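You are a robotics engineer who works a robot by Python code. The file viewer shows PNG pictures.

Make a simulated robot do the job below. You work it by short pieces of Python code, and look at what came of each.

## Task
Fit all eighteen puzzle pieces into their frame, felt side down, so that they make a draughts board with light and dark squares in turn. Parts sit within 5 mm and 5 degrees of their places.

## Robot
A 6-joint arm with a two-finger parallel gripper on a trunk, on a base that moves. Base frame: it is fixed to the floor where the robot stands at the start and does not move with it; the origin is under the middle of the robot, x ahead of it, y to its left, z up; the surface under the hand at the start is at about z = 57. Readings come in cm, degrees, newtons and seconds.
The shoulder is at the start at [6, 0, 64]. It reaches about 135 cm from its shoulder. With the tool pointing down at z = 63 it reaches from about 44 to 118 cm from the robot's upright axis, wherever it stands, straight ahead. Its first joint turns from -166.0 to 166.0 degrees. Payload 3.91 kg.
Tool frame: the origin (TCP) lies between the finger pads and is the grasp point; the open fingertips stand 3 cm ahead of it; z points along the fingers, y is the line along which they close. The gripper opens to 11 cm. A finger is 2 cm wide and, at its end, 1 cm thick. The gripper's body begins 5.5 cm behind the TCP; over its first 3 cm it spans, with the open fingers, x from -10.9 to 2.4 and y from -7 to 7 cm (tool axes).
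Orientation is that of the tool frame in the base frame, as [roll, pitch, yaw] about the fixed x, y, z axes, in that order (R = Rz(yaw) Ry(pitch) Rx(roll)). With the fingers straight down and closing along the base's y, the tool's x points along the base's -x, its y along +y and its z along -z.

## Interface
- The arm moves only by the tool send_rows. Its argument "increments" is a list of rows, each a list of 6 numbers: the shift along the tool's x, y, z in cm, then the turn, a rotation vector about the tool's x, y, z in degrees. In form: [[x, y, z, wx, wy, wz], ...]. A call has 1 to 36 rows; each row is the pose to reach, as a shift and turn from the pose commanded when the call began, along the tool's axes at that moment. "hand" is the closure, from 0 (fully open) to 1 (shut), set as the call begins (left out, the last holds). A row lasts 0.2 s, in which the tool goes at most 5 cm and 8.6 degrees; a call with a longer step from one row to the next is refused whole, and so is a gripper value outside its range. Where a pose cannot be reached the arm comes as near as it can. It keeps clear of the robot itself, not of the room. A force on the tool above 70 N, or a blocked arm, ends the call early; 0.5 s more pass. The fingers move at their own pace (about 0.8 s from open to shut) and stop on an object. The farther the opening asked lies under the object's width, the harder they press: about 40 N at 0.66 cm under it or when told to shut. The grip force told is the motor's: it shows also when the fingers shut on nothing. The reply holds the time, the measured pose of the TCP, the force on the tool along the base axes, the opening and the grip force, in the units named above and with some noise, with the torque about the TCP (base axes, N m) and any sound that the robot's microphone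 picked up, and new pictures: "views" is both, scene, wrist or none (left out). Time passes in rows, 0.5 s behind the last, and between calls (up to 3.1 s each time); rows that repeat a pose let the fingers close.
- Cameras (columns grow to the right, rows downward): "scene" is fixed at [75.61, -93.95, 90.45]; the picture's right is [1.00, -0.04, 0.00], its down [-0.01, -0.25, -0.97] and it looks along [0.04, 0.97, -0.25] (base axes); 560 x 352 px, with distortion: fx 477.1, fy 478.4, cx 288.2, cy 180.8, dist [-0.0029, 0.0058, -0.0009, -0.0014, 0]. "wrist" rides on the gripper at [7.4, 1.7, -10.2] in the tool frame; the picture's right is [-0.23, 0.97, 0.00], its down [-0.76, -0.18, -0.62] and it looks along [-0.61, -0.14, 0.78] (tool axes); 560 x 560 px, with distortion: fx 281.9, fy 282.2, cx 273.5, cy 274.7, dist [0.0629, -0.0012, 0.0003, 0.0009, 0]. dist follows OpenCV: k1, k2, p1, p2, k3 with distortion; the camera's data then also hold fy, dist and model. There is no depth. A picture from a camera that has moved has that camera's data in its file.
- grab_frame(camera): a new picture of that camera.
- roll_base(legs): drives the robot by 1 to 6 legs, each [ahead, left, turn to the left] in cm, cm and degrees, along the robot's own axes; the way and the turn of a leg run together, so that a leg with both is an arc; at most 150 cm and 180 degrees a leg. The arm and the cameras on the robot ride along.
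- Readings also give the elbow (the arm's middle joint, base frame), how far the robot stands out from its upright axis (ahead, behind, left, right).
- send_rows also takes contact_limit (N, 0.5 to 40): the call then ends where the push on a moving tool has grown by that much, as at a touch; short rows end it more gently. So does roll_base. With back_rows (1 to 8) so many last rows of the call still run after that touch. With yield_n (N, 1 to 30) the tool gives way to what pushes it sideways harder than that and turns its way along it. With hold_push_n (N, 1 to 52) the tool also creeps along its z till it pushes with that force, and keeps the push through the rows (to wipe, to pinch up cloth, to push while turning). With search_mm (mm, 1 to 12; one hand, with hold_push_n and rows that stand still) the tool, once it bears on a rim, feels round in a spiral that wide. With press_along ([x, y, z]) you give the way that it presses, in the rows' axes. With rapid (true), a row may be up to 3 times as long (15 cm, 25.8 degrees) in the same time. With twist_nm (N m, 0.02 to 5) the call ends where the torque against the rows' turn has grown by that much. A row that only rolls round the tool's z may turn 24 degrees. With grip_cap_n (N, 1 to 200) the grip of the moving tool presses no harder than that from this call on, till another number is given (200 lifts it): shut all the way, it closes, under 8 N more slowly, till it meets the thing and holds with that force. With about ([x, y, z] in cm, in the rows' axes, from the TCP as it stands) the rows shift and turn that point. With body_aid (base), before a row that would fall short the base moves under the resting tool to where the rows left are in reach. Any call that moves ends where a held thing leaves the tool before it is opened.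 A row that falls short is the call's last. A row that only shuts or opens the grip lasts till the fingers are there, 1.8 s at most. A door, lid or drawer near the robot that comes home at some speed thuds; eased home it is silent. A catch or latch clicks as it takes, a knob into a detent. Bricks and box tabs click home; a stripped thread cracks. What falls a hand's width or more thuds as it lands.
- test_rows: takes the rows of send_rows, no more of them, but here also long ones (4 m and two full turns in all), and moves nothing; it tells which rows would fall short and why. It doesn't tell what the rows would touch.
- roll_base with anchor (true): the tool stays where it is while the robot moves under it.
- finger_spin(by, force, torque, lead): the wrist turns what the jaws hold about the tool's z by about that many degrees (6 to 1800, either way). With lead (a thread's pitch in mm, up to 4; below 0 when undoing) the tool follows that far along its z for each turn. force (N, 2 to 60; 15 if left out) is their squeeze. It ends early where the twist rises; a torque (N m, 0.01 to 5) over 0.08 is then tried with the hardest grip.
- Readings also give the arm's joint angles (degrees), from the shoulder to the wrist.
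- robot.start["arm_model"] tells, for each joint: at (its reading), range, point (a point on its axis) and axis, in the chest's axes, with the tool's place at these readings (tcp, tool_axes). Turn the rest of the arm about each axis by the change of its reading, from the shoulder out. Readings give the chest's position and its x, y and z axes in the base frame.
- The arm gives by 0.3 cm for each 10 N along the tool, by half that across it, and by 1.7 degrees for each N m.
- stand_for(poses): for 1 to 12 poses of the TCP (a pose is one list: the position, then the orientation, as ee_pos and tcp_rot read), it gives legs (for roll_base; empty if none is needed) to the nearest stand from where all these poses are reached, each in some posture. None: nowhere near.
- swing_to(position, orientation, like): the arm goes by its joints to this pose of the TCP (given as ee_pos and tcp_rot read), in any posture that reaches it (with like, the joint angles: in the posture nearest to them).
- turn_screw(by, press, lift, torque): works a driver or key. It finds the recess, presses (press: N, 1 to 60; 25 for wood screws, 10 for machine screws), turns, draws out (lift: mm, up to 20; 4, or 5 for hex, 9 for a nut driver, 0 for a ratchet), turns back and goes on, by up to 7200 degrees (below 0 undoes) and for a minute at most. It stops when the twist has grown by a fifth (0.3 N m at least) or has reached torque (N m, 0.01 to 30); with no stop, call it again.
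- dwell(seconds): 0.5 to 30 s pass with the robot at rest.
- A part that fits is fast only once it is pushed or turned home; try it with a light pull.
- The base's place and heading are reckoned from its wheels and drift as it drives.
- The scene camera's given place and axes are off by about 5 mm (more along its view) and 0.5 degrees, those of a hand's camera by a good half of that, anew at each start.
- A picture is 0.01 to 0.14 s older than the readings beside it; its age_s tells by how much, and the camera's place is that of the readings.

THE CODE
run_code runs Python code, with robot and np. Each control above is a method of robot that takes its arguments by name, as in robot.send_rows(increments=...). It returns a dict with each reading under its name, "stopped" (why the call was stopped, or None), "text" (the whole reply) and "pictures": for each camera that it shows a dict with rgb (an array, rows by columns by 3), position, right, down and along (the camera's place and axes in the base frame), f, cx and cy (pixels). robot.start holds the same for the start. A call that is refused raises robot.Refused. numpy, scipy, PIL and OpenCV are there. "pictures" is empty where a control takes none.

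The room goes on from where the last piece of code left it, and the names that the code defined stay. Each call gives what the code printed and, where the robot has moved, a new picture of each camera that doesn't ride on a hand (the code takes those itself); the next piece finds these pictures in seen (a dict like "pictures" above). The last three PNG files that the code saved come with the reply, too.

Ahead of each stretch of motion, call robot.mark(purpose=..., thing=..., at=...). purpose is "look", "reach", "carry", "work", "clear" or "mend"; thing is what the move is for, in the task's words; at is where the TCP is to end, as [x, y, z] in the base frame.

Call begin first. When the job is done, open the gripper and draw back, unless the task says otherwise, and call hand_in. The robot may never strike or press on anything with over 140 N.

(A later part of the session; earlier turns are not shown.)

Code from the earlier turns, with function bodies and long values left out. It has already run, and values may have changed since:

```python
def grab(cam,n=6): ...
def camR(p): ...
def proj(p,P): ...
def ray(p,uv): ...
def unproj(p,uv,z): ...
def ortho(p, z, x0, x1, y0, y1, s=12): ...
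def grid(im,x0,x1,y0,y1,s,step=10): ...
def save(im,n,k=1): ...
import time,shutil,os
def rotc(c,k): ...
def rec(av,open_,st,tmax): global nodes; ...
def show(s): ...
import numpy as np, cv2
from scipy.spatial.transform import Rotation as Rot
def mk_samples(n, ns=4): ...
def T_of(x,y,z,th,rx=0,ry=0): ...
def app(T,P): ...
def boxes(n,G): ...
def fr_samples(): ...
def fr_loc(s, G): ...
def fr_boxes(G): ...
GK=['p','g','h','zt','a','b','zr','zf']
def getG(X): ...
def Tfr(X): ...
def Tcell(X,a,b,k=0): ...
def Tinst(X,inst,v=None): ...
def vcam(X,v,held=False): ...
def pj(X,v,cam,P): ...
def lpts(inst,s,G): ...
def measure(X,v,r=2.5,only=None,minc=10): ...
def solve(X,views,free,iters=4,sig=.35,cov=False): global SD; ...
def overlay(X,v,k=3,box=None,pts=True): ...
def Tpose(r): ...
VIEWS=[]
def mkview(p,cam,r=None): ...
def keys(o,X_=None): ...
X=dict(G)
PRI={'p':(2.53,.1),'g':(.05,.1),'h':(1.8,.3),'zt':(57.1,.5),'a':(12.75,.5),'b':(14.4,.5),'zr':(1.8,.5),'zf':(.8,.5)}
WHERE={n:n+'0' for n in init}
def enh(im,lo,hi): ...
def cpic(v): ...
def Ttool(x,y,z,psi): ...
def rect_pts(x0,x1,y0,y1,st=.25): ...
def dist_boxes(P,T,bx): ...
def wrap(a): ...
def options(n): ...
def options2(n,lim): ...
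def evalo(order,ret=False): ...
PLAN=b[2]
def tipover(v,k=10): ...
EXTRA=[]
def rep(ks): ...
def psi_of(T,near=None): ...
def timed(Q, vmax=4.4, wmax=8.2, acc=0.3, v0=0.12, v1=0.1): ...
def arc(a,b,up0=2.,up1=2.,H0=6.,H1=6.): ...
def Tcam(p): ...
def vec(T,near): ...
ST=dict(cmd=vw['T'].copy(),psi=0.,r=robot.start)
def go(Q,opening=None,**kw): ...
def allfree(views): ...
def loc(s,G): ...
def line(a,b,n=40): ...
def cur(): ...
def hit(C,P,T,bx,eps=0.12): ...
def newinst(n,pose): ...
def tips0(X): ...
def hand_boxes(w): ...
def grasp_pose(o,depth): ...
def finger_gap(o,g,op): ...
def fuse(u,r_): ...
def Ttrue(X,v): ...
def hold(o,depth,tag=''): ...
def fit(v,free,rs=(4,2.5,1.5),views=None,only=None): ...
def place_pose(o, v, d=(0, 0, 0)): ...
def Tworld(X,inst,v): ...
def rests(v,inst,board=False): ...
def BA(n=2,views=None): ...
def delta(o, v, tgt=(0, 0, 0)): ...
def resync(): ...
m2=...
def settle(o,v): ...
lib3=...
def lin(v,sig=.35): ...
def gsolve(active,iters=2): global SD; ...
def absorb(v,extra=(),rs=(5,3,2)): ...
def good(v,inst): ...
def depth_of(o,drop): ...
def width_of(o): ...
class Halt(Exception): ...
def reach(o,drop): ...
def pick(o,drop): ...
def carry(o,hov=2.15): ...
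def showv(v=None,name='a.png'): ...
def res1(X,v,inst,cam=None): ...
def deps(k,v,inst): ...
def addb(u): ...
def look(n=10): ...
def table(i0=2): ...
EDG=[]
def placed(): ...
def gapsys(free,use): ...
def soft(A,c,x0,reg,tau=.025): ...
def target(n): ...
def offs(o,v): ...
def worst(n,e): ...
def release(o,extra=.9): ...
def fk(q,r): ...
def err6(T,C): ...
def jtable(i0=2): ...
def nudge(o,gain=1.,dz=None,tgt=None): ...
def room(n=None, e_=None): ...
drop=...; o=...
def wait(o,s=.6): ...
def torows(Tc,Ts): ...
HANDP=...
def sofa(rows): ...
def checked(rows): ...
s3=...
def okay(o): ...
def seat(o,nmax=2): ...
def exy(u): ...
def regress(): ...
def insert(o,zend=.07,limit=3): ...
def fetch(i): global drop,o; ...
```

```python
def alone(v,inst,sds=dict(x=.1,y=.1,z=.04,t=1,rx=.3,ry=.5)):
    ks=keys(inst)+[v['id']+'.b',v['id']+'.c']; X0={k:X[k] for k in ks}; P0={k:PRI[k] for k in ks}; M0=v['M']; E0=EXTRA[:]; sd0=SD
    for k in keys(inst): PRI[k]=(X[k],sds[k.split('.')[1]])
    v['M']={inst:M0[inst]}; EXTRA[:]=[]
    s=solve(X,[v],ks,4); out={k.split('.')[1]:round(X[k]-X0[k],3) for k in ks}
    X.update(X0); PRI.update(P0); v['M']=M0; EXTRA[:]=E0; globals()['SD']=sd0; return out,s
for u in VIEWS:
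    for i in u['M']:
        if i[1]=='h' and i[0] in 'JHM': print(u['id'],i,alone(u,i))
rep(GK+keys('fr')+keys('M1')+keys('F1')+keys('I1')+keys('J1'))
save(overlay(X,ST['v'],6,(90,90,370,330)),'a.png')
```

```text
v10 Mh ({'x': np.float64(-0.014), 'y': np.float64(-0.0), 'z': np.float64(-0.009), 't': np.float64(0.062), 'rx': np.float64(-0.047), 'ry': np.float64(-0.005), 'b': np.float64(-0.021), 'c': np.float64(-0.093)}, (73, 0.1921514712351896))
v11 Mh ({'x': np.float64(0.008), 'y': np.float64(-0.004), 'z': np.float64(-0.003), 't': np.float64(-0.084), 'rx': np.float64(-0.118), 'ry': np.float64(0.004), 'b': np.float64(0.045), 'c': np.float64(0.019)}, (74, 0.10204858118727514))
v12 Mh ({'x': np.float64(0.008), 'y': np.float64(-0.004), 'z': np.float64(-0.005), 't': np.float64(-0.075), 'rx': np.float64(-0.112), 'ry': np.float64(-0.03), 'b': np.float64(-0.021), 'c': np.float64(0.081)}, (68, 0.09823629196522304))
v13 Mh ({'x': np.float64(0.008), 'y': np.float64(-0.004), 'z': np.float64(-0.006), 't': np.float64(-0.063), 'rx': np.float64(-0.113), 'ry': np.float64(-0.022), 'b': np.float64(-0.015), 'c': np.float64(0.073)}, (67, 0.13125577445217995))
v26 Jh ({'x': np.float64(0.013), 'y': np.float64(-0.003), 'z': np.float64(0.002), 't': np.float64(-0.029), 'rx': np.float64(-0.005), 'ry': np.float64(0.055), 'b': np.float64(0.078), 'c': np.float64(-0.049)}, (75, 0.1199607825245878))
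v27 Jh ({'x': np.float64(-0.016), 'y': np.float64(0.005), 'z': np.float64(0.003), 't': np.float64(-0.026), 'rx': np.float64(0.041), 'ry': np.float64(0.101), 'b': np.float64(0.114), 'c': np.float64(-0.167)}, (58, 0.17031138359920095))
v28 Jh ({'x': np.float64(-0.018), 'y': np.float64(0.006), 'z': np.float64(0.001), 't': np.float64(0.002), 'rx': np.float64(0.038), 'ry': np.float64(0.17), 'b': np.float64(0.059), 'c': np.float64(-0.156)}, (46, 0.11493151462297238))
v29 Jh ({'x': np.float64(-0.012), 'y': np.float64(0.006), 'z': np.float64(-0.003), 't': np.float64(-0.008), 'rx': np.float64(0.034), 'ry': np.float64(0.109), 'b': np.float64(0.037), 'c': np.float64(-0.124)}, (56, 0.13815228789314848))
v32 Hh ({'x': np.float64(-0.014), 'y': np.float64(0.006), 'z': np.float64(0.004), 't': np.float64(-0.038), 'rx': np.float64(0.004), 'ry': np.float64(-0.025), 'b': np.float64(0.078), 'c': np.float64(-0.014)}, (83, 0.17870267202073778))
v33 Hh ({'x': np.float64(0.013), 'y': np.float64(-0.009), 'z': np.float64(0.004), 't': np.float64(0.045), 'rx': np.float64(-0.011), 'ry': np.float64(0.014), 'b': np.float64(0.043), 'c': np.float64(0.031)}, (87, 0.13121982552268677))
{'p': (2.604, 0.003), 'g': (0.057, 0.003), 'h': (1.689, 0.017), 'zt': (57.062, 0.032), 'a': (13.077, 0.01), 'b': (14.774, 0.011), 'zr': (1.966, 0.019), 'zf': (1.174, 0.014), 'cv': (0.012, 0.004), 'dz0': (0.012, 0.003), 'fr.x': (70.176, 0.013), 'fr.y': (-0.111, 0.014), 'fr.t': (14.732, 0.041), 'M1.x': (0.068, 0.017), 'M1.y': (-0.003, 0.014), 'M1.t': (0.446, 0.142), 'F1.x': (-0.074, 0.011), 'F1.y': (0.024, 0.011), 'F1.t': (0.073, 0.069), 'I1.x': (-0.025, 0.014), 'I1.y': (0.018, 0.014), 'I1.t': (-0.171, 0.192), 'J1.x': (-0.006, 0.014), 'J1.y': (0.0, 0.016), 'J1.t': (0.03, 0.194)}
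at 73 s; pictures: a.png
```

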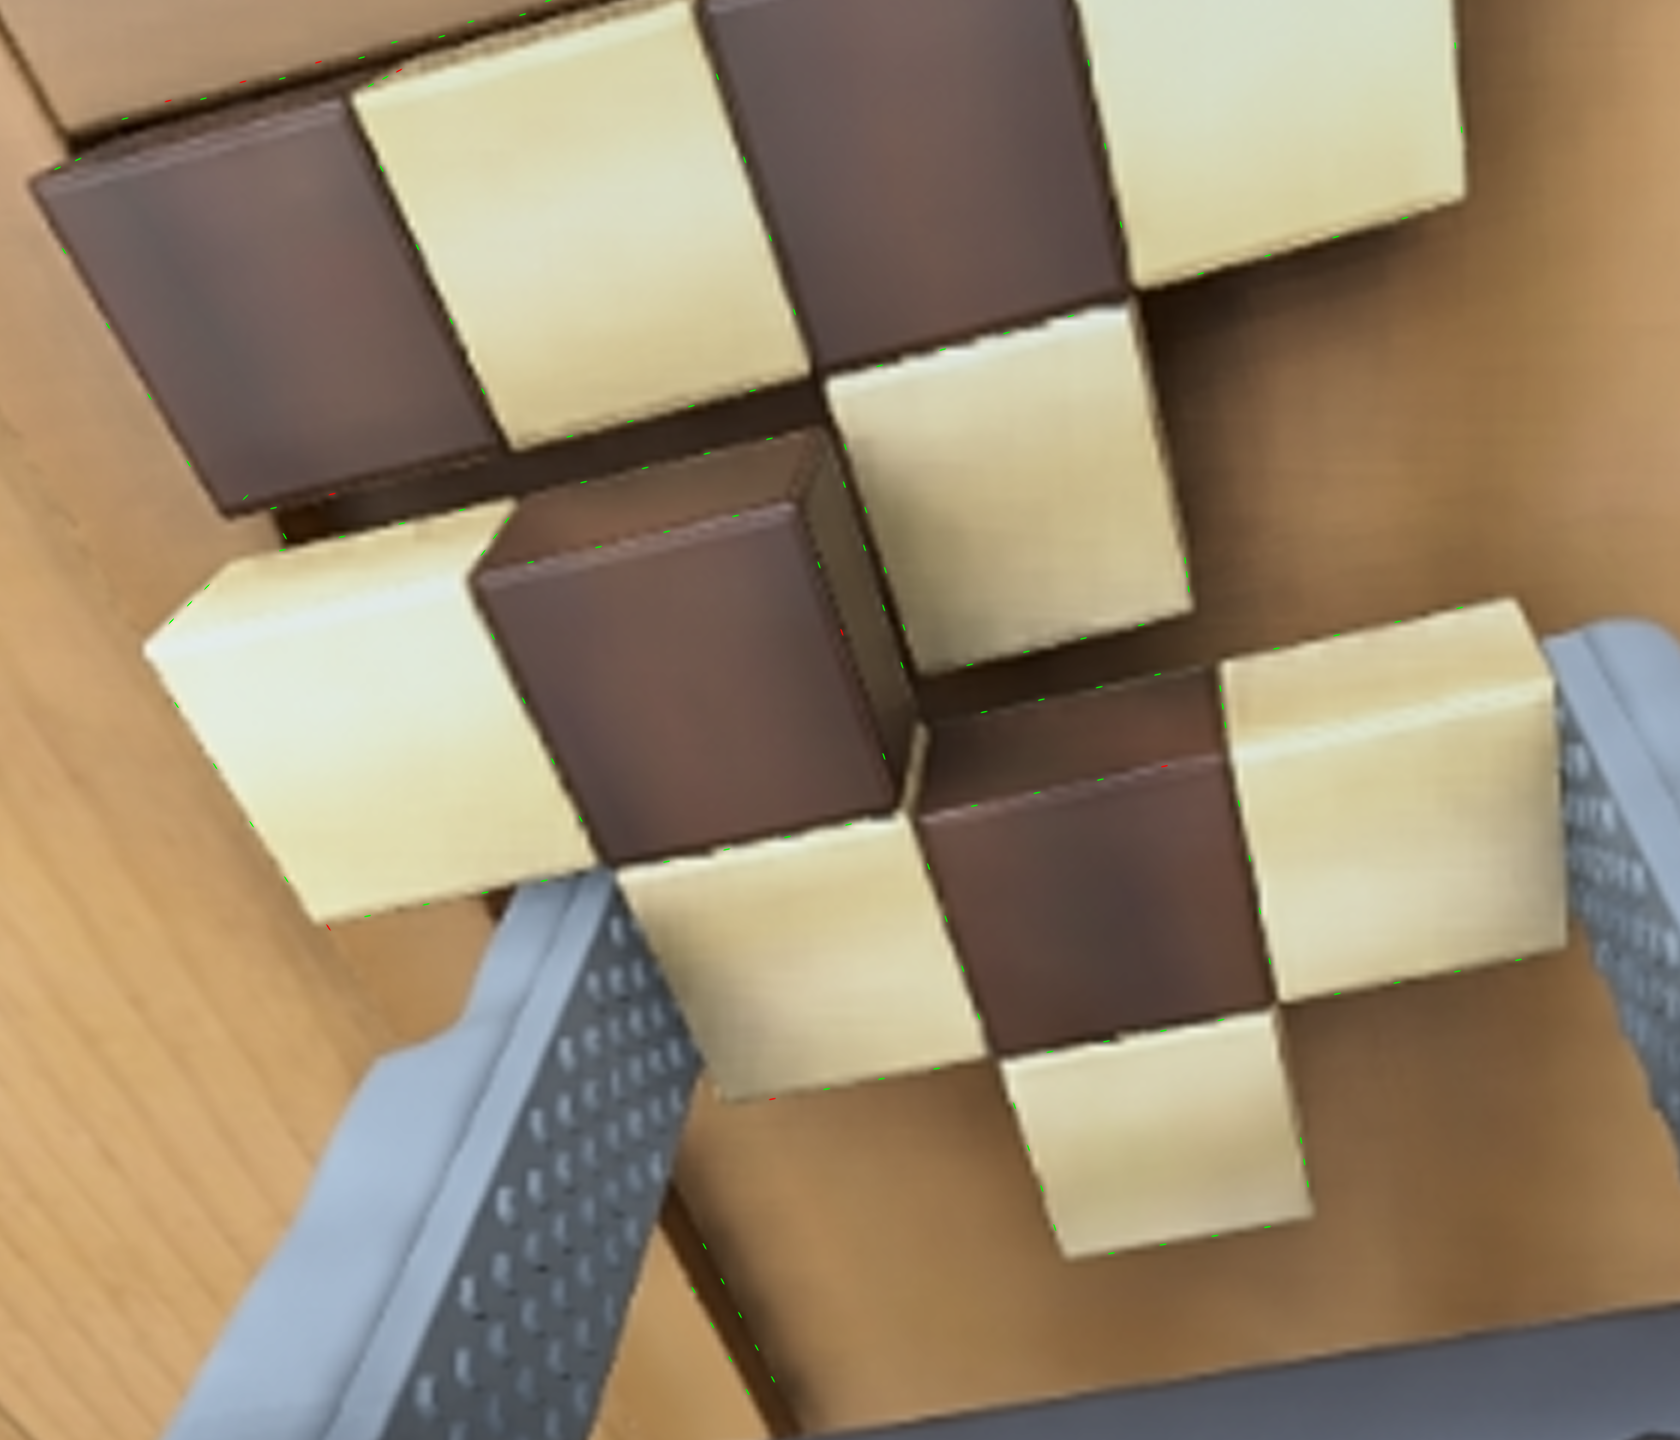

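```python
def ways(n,t):
    A1,c1,tag=gapsys([n],set(placed())|{'#',n})
    if not len(c1): return t,t,False,False
    rim=np.array([x[1]=='r' for x in tag]); A2=A1.copy(); A2[:,2]=0; c2=c1+A1[:,2]*t[2]
    def opt(A,c):
        x=soft(A,c,t,1.5,.035); x[2]=t[2]; return t+np.clip(x-t,-.1,.1)
    t2=opt(A2,c2+.05*~rim); t1=opt(A2[~rim],c2[~rim]) if (~rim).any() else t2
    print('way in: top',t1.round(3),('gap %.3f'%(A1@t1+c1)[~rim].min()) if (~rim).any() else '','rim',t2.round(3),('gap %.3f'%(A1@t2+c1)[rim].min()) if rim.any() else '')
    return t1,(t2 if rim.any() else (t1+t)/2),(~rim).any(),rim.any()
def insert(o,zend=.07,limit=3,reg=True):
    n=o['n']; t,_=target(n); ST['tgt']=t; d=delta(o,ST['v'],t); c0=cur(); hi=WHERE[n]
    if reg: rg=regress(); d[:2]+=rg; print('regress',rg.round(3))
    t1,t2,nbr,rim=ways(n,t); z0=-d[2]; H=X['h']
    W=[(max(z0-.1,H+.2),t1)]+([(H-.03,t1),(H-.28,t1)] if nbr else [(1.4,t2)])
    if zend<.5: W+=([(1.05,t2),(.78,t2),(.45,t2)] if rim else [(1.,t2),(.55,t)])+[(zend+.1,t),(zend,t)]
    else: W+=[((H-.28+zend)/2,t2),(zend,t2 if rim else t)]
    W=[w for i,w in enumerate(W) if w[0]<z0+.3 or i==0]
    if z0<H-.1: W=[w for w in W if w[0]<z0+.1]
    rows=np.array([c0+d+np.r_[Tfr(X)[:2,:2]@(tt-t)[:2],z_,0] for z_,tt in W])
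    r=go(rows,contact_limit=limit)
    if r['stopped']:
        ST['cmd']=Ttool(*rows[np.abs(rows[:,2]-r['ee_pos'][2]).argmin()]); resync()
    v=look(); measure(X,v,3,[hi]); print('slip px',np.median(np.abs(res1(X,v,hi))).round(2))
    absorb(v); ST['v']=v; delta(o,v,t); e_,z=offs(o,v); print('worst corner error %.3f'%worst(n,e_-t),room(n,e_)); return worst(n,e_-t),z
def adjacent(n): return sorted({b if a==n else a for a,b,_,_ in EDG if n in (a,b)}-{'rim','#'})
def refresh(n):
    # placed neighbours may be brushed: give them new, loosely tied poses
    for m in adjacent(n):
        old=WHERE[m]
        if old[1]!='1': continue
        new=m+'1_%d'%len(VIEWS)
        for k in 'xyt': X[new+'.'+k]=X[old+'.'+k]
        def fn(X,old=old,new=new):
            u=np.array([(X[new+'.'+k]-X[old+'.'+k])/s for k,s in zip('xyt',(.015,.015,.15))]); q=u@u
            return u*np.sqrt(np.log1p(q/2+1e-9)/(q/2+1e-9))
        EXTRA.append((fn,{old,new})); WHERE[m]=new
def board(): print({m:np.round([X[WHERE[m]+'.'+k] for k in 'xyt'],2).tolist() for m in placed()},'fr',np.round([X[k] for k in keys('fr')],3).tolist())
def seat(o,nmax=2):
    refresh(o['n']); e,z=insert(o)
    if z>.3: raise Halt('not down')
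    for i in range(nmax):
        if okay(o): return
        nudge(o,1.,dz=min(0,.08-z)); z=offs(o,ST['v'])[1]; print(room(o['n'],offs(o,ST['v'])[0]))
    if not okay(o): raise Halt('not accurate yet')
def put():
    try:
        seat(o); showv(name='b.png'); release(o)
    finally: showv(); board()
put()
```

```text
target [0.018 0.009 0.177] least gap left 0.077 MH way in [0.016 0.109 0.249] gap 0.079
H off its place (frame axes) x -0.026 y 0.164 z 2.087 turn -0.16 | tilt 0.15 0.07
regress [-0.04  0.05]
way in: top [0.118 0.109 0.177] gap 0.177 rim [-0.005  0.081  0.177] gap 0.104
t 75.4 err [-0.2, 0.13, 0.1, -0.04, -0.04, -0.22] F [0.0, 1.0, -0.2] w 7.6 39.3 | stopped: None
slip px 0.26
v34 corr [0.07, -0.05, -0.02, 0.09] {'fr': (79, 0.52), 'Hh': (69, 0.17), 'J1': (17, 0.43), 'M1_34': (57, 0.18)}
H off its place (frame axes) x -0.050 y -0.014 z 0.217 turn 0.34 | tilt -0.29 0.22
worst corner error 0.081 (0.071, 'PH')
t 77.1 err [-0.01, 0.06, -0.06, -0.04, -0.04, -0.22] F [0.0, 0.1, -0.3] w 8.62 0.1 | stopped: None
v35 corr [-0.01, 0.0, -0.01, 0.06] {'fr': (99, 0.33), 'H1': (70, 0.11), 'J1': (32, 0.25), 'M1_34': (46, 0.14)}
H held at [-0.056 -0.011  0.34 ] lies at [-0.036 -0.028  0.411]
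{'F': [-0.07, 0.02, 0.08], 'H': [-0.04, -0.03, 0.41], 'I': [-0.02, 0.02, -0.17], 'J': [-0.01, -0.01, 0.0], 'M': [0.06, -0.01, 0.47]} fr [70.173, -0.108, 14.724]
at 77 s; pictures: scene, b.png, a.png
```

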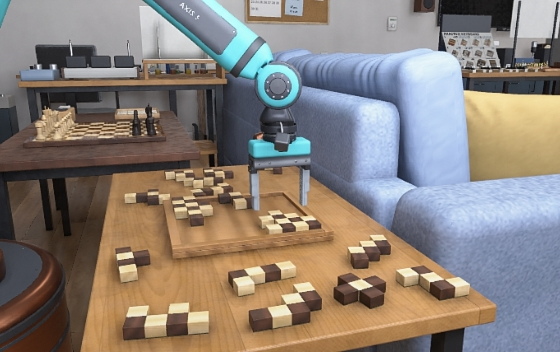

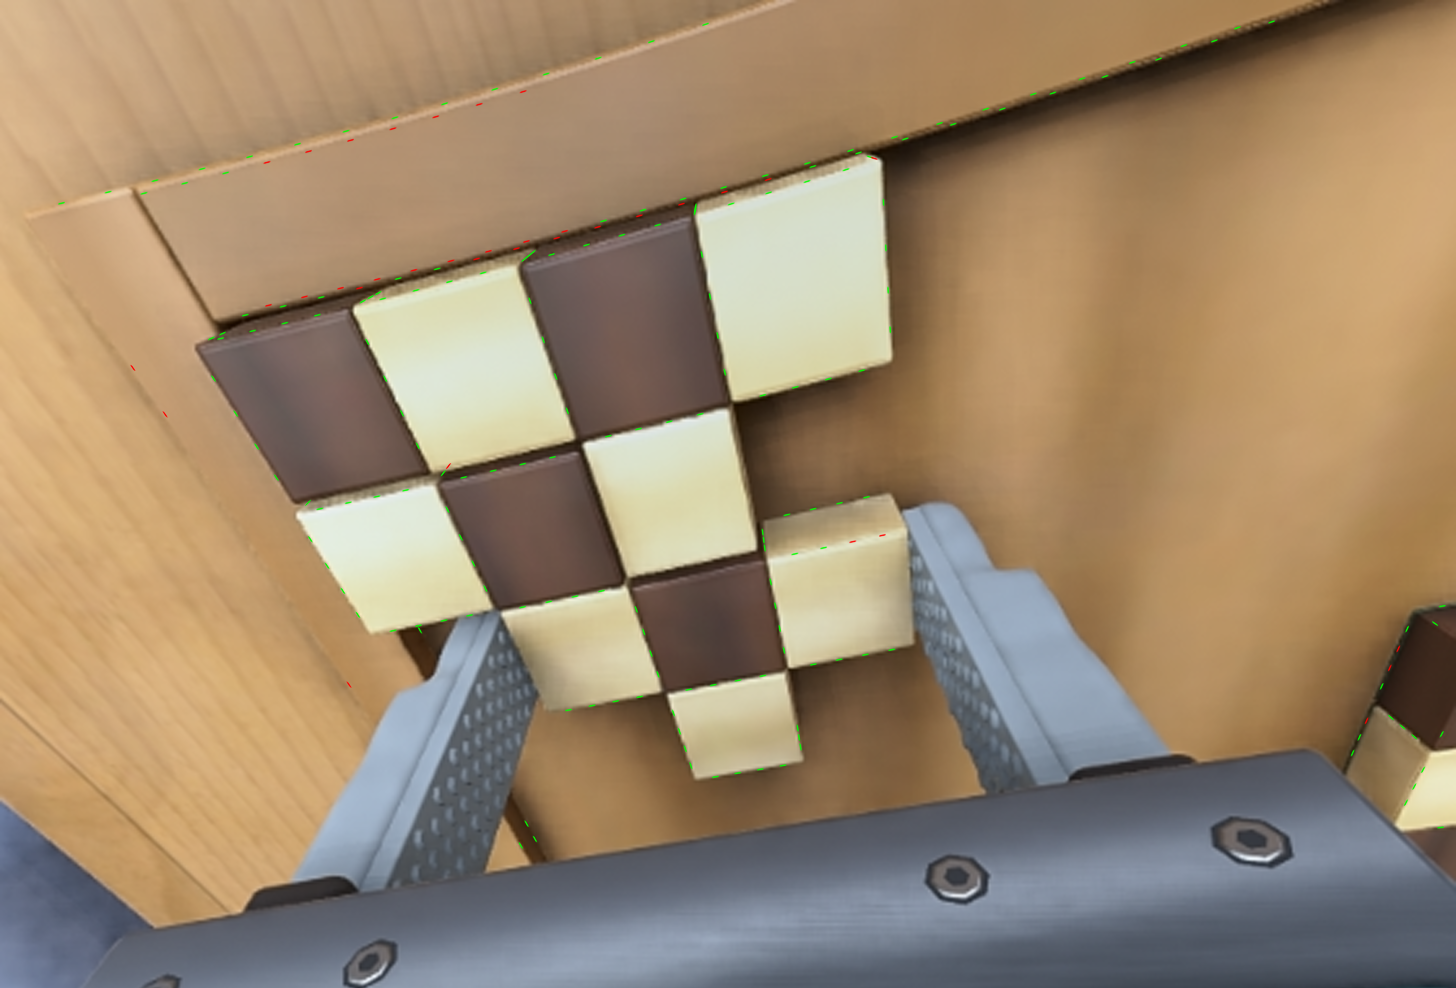

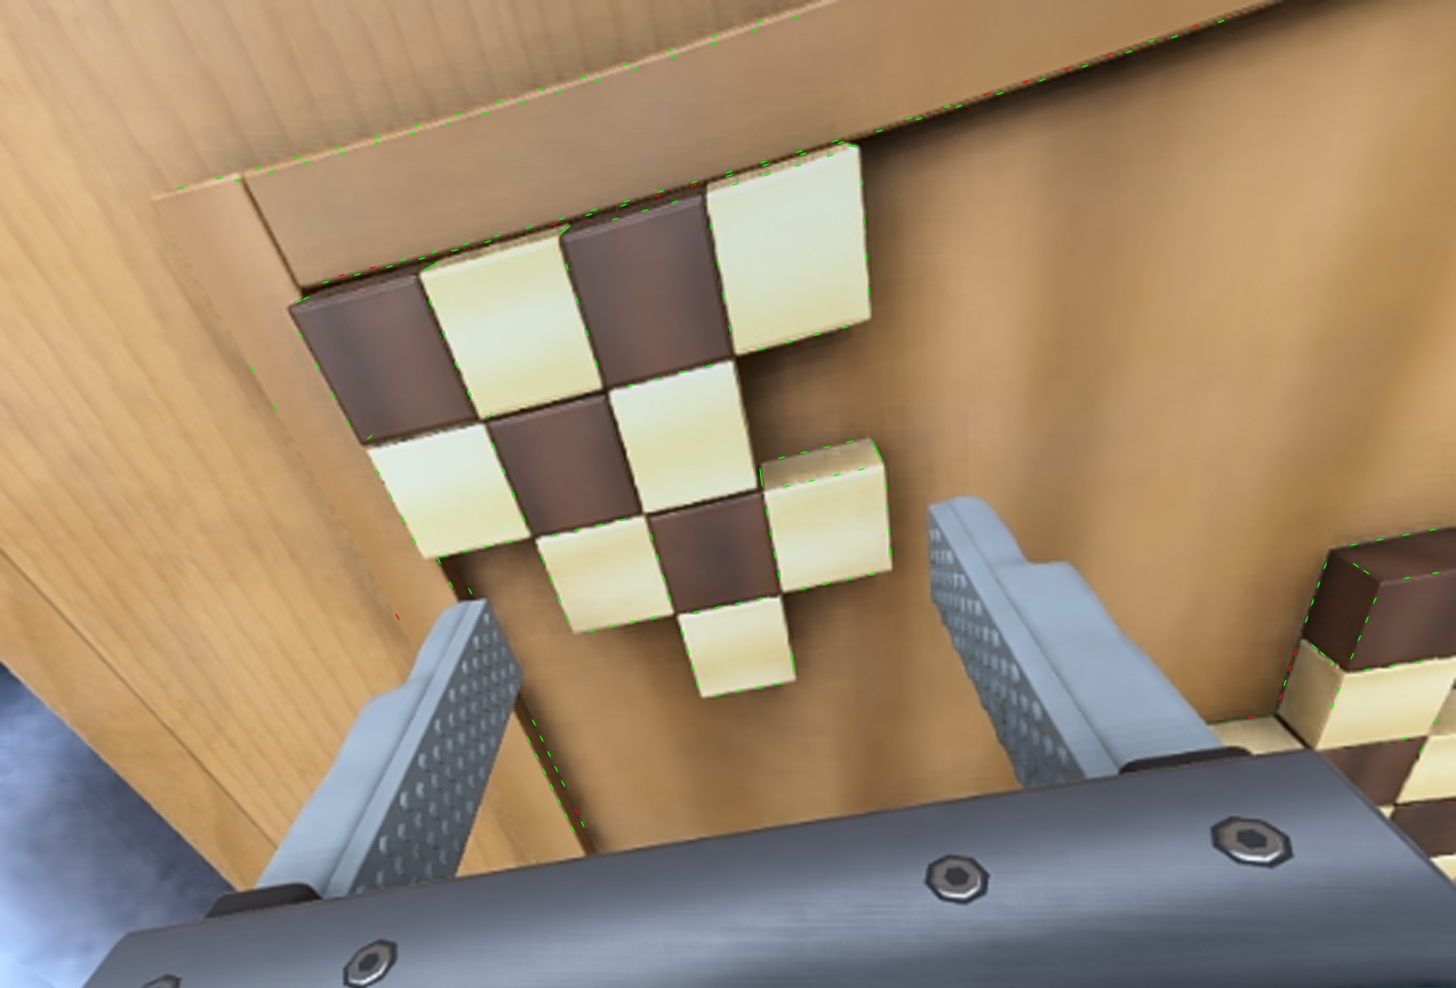

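```python
fetch(5)
```

```text
== reach C [ 51.35  36.87  60.97 194.84] [('C', 0.36), ('D', 1.27), ('B', 5.88)]
t 80.5 err [-0.17, -0.06, -0.06, 0.16, -0.17, -0.15] F [0.4, -0.2, 0.5] w 7.13 0.1 | stopped: None
v36 corr [0.03, -0.04, 0.06, -0.06] {'B0': (18, 0.25), 'C0': (77, 0.18), 'D0': (52, 0.23), 'G0': (24, 0.2)}
t 81.8 err [-0.08, -0.12, 0.13, 0.03, -0.19, -0.05] F [0.1, 0.2, -0.2] w 7.13 0.0 | stopped: None
t 82.3 err [-0.12, -0.1, 0.1, -0.07, 0.1, 0.03] F [-0.5, -0.6, 1.6] w 5.05 25.1 | stopped: None
v37 corr [-0.03, 0.05, -0.06, -0.02] {'B0': (14, 0.15), 'Ch': (65, 0.14), 'D0': (47, 0.28)}
held [0.04, 0.01, 0.01, -0.25, -0.13, 0.06] depth 0.77
t 88.0 err [0.08, 0.05, -0.07, 0.12, 0.17, 0.15] F [-0.5, -0.3, -1.4] w 5.04 39.7 | stopped: None
slip px 0.34
v38 corr [0.04, 0.05, 0.07, 0.07] {'fr': (64, 0.58), 'Ch': (67, 0.23), 'E0': (94, 0.25), 'F1': (46, 0.23), 'H1': (19, 0.33), 'I1': (31, 0.2), 'J1': (45, 0.21), 'M1_34': (21, 0.46)}
C off its place (frame axes) x 0.159 y 0.075 z 2.180 turn 0.21 | tilt 0.09 -0.31
target [-0.032  0.008  0.029] least gap left 0.068 QH way in [-0.053 -0.019 -0.071] gap 0.069
at 88 s; pictures: scene, a.png
```

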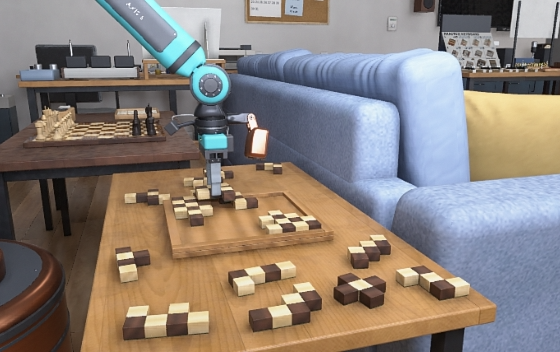

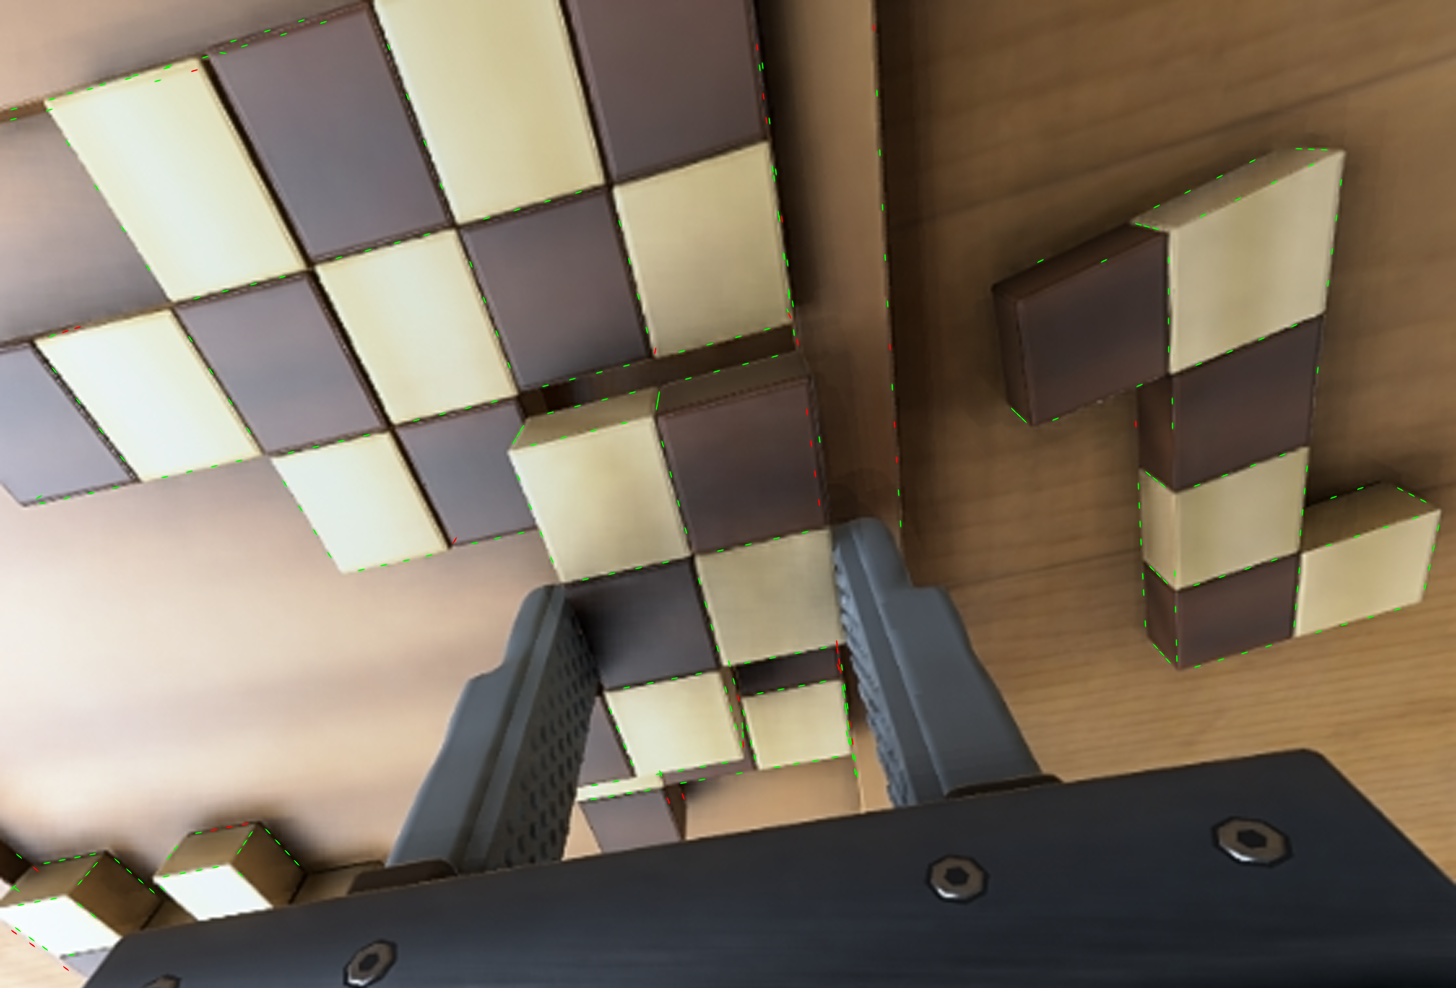

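```python
m3=m2.replace("            kind=s[:,3]+10; front=np.ones(len(s),bool)\n","""            kind=s[:,3]+10; front=np.ones(len(s),bool)
            s2_=s.copy(); s2_[:,3]=(s[:,3]+2)%4; ub=pj(X,v,cam,app(T,fr_loc(s2_,G))); wd=np.abs(((ub-uv)*n).sum(1))
            nw=np.c_[s[:,:2]*np.where(s[:,3:4]%2==0,-1,1),0*kind]@T[:3,:3].T; fr_=((cam[0]-P)*nw).sum(1)>0
            ok&=~(fr_&(wd<3.5)); ok&=~((s[:,3]>=2)&~fr_)
            if v['cam']=='wrist':
                Pn=P+.4*nw; Pn[:,2]=X['zt']+X['zf']+.5
                for i2,(To,bx) in zip(v['objs'],occ):
                    if i2[1] in '1h':
                        q=app(np.linalg.inv(To),Pn); ok&=~(((q[:,None]>bx[None,:,:3])&(q[:,None]<bx[None,:,3:])).all(2).any(1)&(s[:,3]==2))
""")
exec(m3)
t0=time.time()
for u in VIEWS: measure(X,u,1.5)
gsolve(VIEWS,1); print(time.time()-t0); board(); rep(GK)
def regress():
    us=[u for u in VIEWS[-16:] if 'cmd' in u]; m=np.mean([exy(u) for u in us],0)
    u=ST['v']; ez=Ttrue(X,u)[2,3]-u['cmd'][2,3]
    return np.r_[.4*(exy(u)-m),.7*(ez-.08)]
def insert(o,zend=.06,limit=3,reg=True):
    n=o['n']; t,_=target(n); ST['tgt']=t; d=delta(o,ST['v'],t); c0=cur(); hi=WHERE[n]; z0=-d[2]; H=X['h']
    if reg: rg=regress(); d[:3]+=rg; print('regress',rg.round(3))
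    t1,t2,nbr,rim=ways(n,t)
    W=[(max(z0-.1,H+.25),t1)]+([(H+.02,t1),(H-.22,t1)] if nbr else [(1.4,t2)])
    if zend<.5: W+=([(1.05,t2),(.78,t2),(.45,t2)] if rim else [(1.,t2),(.55,t)])+[(zend+.1,t),(zend,t)]
    else: W+=[((H-.22+zend)/2,t2),(zend,t2 if rim else t)]
    rows=np.array([c0+d+np.r_[Tfr(X)[:2,:2]@(tt-t)[:2],z_,0] for z_,tt in W])
    r=go(rows,contact_limit=limit)
    if r['stopped']:
        ST['cmd']=Ttool(*rows[np.abs(rows[:,2]-r['ee_pos'][2]).argmin()]); resync()
    v=look(); measure(X,v,3,[hi]); print('slip px',np.median(np.abs(res1(X,v,hi))).round(2))
    absorb(v); ST['v']=v; delta(o,v,t); e_,z=offs(o,v); print('worst corner error %.3f'%worst(n,e_-t),room(n,e_)); return worst(n,e_-t),z
put()
```

```text
8.96994924545288
{'F': [-0.07, 0.02, 0.08], 'H': [-0.04, -0.03, 0.41], 'I': [-0.02, 0.01, -0.21], 'J': [-0.0, -0.0, 0.05], 'M': [0.06, -0.01, 0.47]} fr [70.168, -0.108, 14.707]
{'p': (2.603, 0.002), 'g': (0.057, 0.002), 'h': (1.68, 0.016), 'zt': (57.071, 0.031), 'a': (13.075, 0.009), 'b': (14.775, 0.01), 'zr': (1.957, 0.018), 'zf': (1.182, 0.012), 'cv': (0.012, 0.004), 'dz0': (0.013, 0.003)}
target [-0.033  0.007  0.03 ] least gap left 0.068 QH way in [-0.054 -0.02  -0.07 ] gap 0.070
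C off its place (frame axes) x 0.159 y 0.069 z 2.175 turn 0.22 | tilt 0.09 -0.32
regress [ 0.064  0.017 -0.035]
way in: top [-0.054  0.018  0.03 ] gap 0.103 rim [-0.053 -0.027  0.03 ] gap 0.136
t 89.9 err [-0.03, 0.02, 0.1, 0.32, 0.17, 0.15] F [0.7, -0.2, -1.1] w 5.04 39.5 | stopped: None
slip px 0.38
v39 corr [0.06, 0.03, 0.01, 0.0] {'fr': (17, 0.46), 'Ch': (32, 0.23), 'E0': (89, 0.23), 'F1_39': (36, 0.24), 'I1_39': (14, 0.19), 'J1': (37, 0.21), 'M1_34': (10, 0.36)}
C off its place (frame axes) x -0.050 y -0.015 z 0.111 turn 0.16 | tilt 0.07 -0.32
worst corner error 0.031 (0.094, 'GC')
t 91.6 err [-0.03, -0.05, -0.12, -0.18, 0.15, 0.24] F [0.2, 0.5, 0.8] w 6.03 0.0 | stopped: None
v40 corr [0.05, 0.03, 0.03, 0.0] {'fr': (19, 0.17), 'C1': (49, 0.11), 'E0': (103, 0.28), 'F1_39': (43, 0.12), 'H1': (20, 0.29), 'I1_39': (47, 0.14), 'J1': (45, 0.17), 'M1_34': (24, 0.27)}
C held at [-0.049 -0.021  0.16 ] lies at [-0.027 -0.027 -0.073]
{'C': [-0.03, -0.03, -0.07], 'F': [-0.06, -0.06, -0.04], 'H': [-0.04, -0.03, 0.41], 'I': [-0.02, -0.0, -0.2], 'J': [-0.0, -0.0, 0.08], 'M': [0.06, -0.02, 0.47]} fr [70.165, -0.108, 14.707]
at 92 s; pictures: scene, b.png, a.png
```

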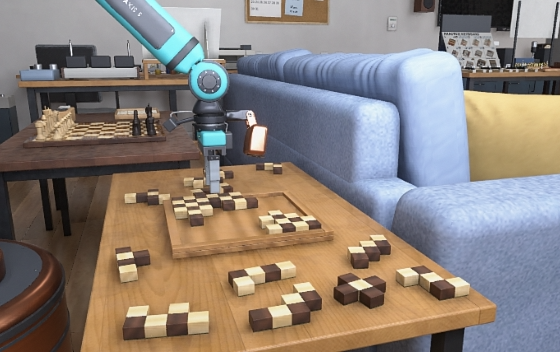

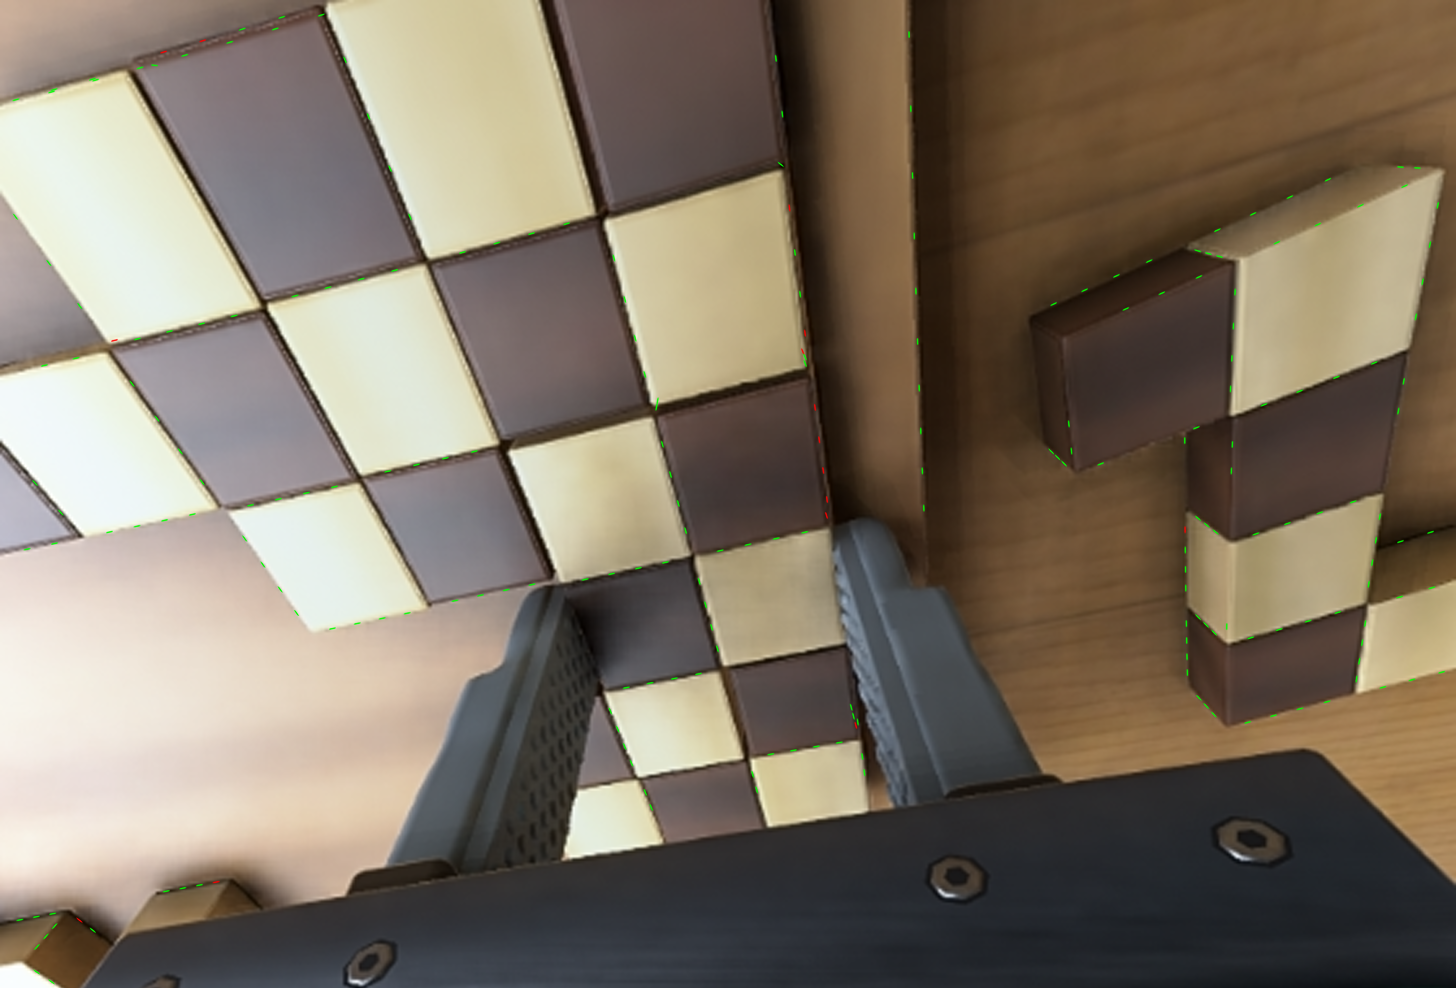

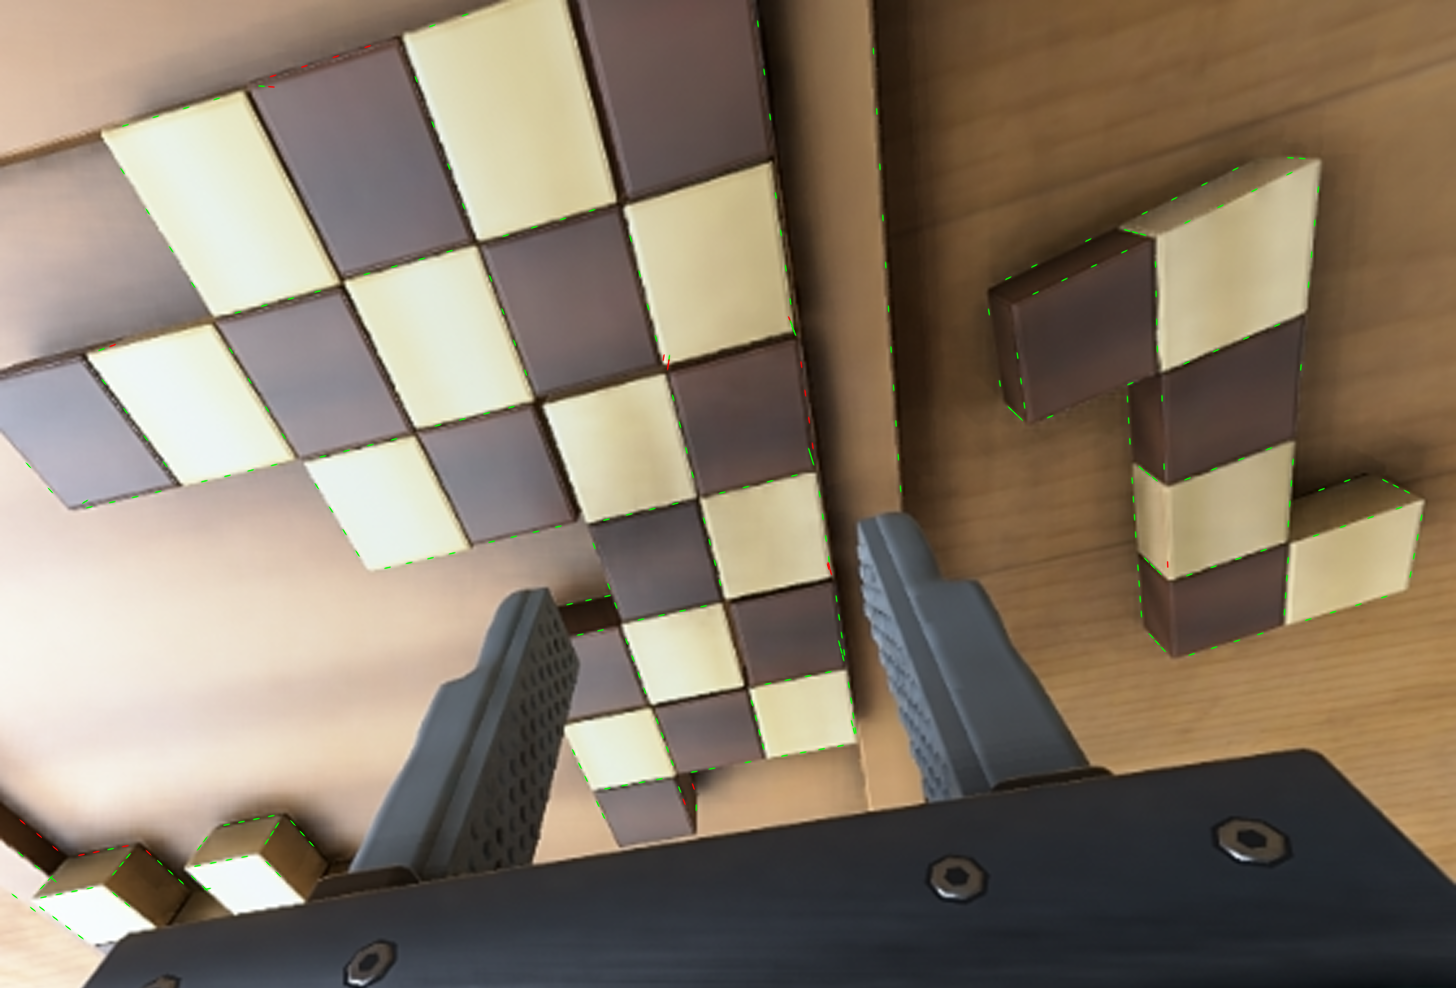

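```python
def ways(n,t):
    A1,c1,tag=gapsys([n],set(placed())|{'#',n})
    if not len(c1): return t,t,False,False
    rim=np.array([x[1]=='r' for x in tag]); A2=A1.copy(); A2[:,2]=0; c2=c1+A1[:,2]*t[2]
    def opt(A,c):
        x=soft(A,c,t,1.5,.035); x[2]=t[2]; return t+np.clip(x-t,-.1,.1)
    t2=opt(A2,c2+.015*~rim); t1=opt(A2[~rim],c2[~rim]) if (~rim).any() else t2
    print('way in: top',t1.round(3),('gap %.3f'%(A1@t1+c1)[~rim].min()) if (~rim).any() else '','rim',t2.round(3),('gap %.3f'%(A1@t2+c1)[rim].min()) if rim.any() else '')
    return t1,(t2 if rim.any() else (t1+t)/2),(~rim).any(),rim.any()
fetch(6); showv(name='c.png'); put()
```

```text
== reach N [ 73.73 -26.56  60.97  20.57] [('N', 0.36), ('P', 4.06), ('fr', 8.28)]
t 95.0 err [0.01, 0.01, -0.09, 0.23, 0.26, -0.12] F [0.1, 0.4, -0.2] w 4.55 0.1 | stopped: None
v41 corr [-0.03, -0.01, -0.04, -0.03] {'fr': (32, 0.37), 'M1_34': (13, 0.39), 'N0': (68, 0.13), 'P0': (79, 0.12)}
t 96.2 err [0.06, 0.14, -0.04, -0.12, 0.32, 0.01] F [-0.4, 0.5, 0.8] w 4.55 0.0 | stopped: None
t 97.4 err [0.0, 0.05, -0.08, 0.08, -0.07, 0.19] F [-0.4, 1.0, 0.3] w 2.38 38.9 | stopped: None
v42 corr [0.02, 0.03, -0.01, 0.0] {'fr': (27, 0.74), 'Nh': (48, 0.26), 'P0': (80, 0.15)}
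held [0.0, -0.03, 0.02, -0.34, -0.02, -0.18] depth 0.76
t 101.4 err [-0.08, 0.09, -0.0, 0.04, 0.02, -0.1] F [-0.3, -0.4, -0.6] w 2.38 38.0 | stopped: None
slip px 0.24
v43 corr [0.07, -0.04, -0.05, -0.0] {'fr': (63, 0.25), 'C1': (20, 0.29), 'E0': (12, 0.5), 'H1': (54, 0.13), 'I1_39': (41, 0.16), 'Nh': (52, 0.17)}
N off its place (frame axes) x 0.011 y 0.054 z 2.097 turn 0.14 | tilt 0.28 0.08
target [-0.007 -0.004 -0.017] least gap left 0.066 QH way in [ 0.006 -0.04  -0.117] gap 0.086
target [-0.007 -0.004 -0.017] least gap left 0.066 QH way in [ 0.006 -0.04  -0.117] gap 0.086
N off its place (frame axes) x 0.011 y 0.054 z 2.097 turn 0.14 | tilt 0.28 0.08
regress [ 0.01  -0.006 -0.098]
way in: top [ 0.087  0.071 -0.017] gap 0.189 rim [-0.002 -0.038 -0.017] gap 0.111
t 103.4 err [0.06, 0.01, 0.16, 0.19, 0.0, 0.0] F [-0.3, 0.2, -0.4] w 2.38 38.5 | stopped: None
slip px 0.18
v44 corr [0.03, 0.04, -0.08, 0.01] {'fr': (39, 0.23), 'C1': (17, 0.14), 'E0': (10, 0.4), 'H1': (36, 0.25), 'I1_44': (35, 0.16), 'Nh': (28, 0.13)}
N off its place (frame axes) x 0.075 y -0.023 z 0.086 turn 0.12 | tilt 0.28 0.08
worst corner error 0.090 (0.055, 'NA')
N off its place (frame axes) x 0.075 y -0.023 z 0.086 turn 0.12 | tilt 0.28 0.08
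t 103.9 err [0.0, 0.02, -0.02, -0.07, 0.02, -0.1] F [-1.0, 0.6, -0.9] w 2.38 39.4 | stopped: None
slip px 0.19
v45 corr [0.06, 0.05, 0.0, 0.06] {'fr': (38, 0.23), 'C1': (17, 0.38), 'H1': (40, 0.48), 'I1_44': (34, 0.21), 'Nh': (28, 0.17)}
N off its place (frame axes) x 0.012 y -0.009 z 0.013 turn -0.27 | tilt 0.38 0.00
worst corner error 0.030
(0.101, 'AN')
t 105.6 err [0.02, 0.05, 0.02, -0.17, -0.1, -0.02] F [-0.1, -0.4, 0.1] w 3.4 0.1 | stopped: None
v46 corr [0.06, 0.03, -0.05, 0.02] {'fr': (76, 0.19), 'C1': (20, 0.21), 'E0': (13, 0.39), 'H1': (62, 0.16), 'I1_44': (35, 0.16), 'N1': (44, 0.15)}
N held at [ 0.005 -0.009 -0.266] lies at [-0.054  0.006 -0.453]
{'C': [-0.03, -0.02, -0.24], 'F': [-0.07, -0.05, -0.04], 'H': [-0.03, -0.05, 0.37], 'I': [-0.02, -0.01, -0.34], 'J': [-0.01, 0.0, 0.07], 'M': [0.06, -0.02, 0.46], 'N': [-0.05, 0.01, -0.45]} fr [70.159, -0.108, 14.715]
at 106 s; pictures: scene, c.png, b.png, a.png
```

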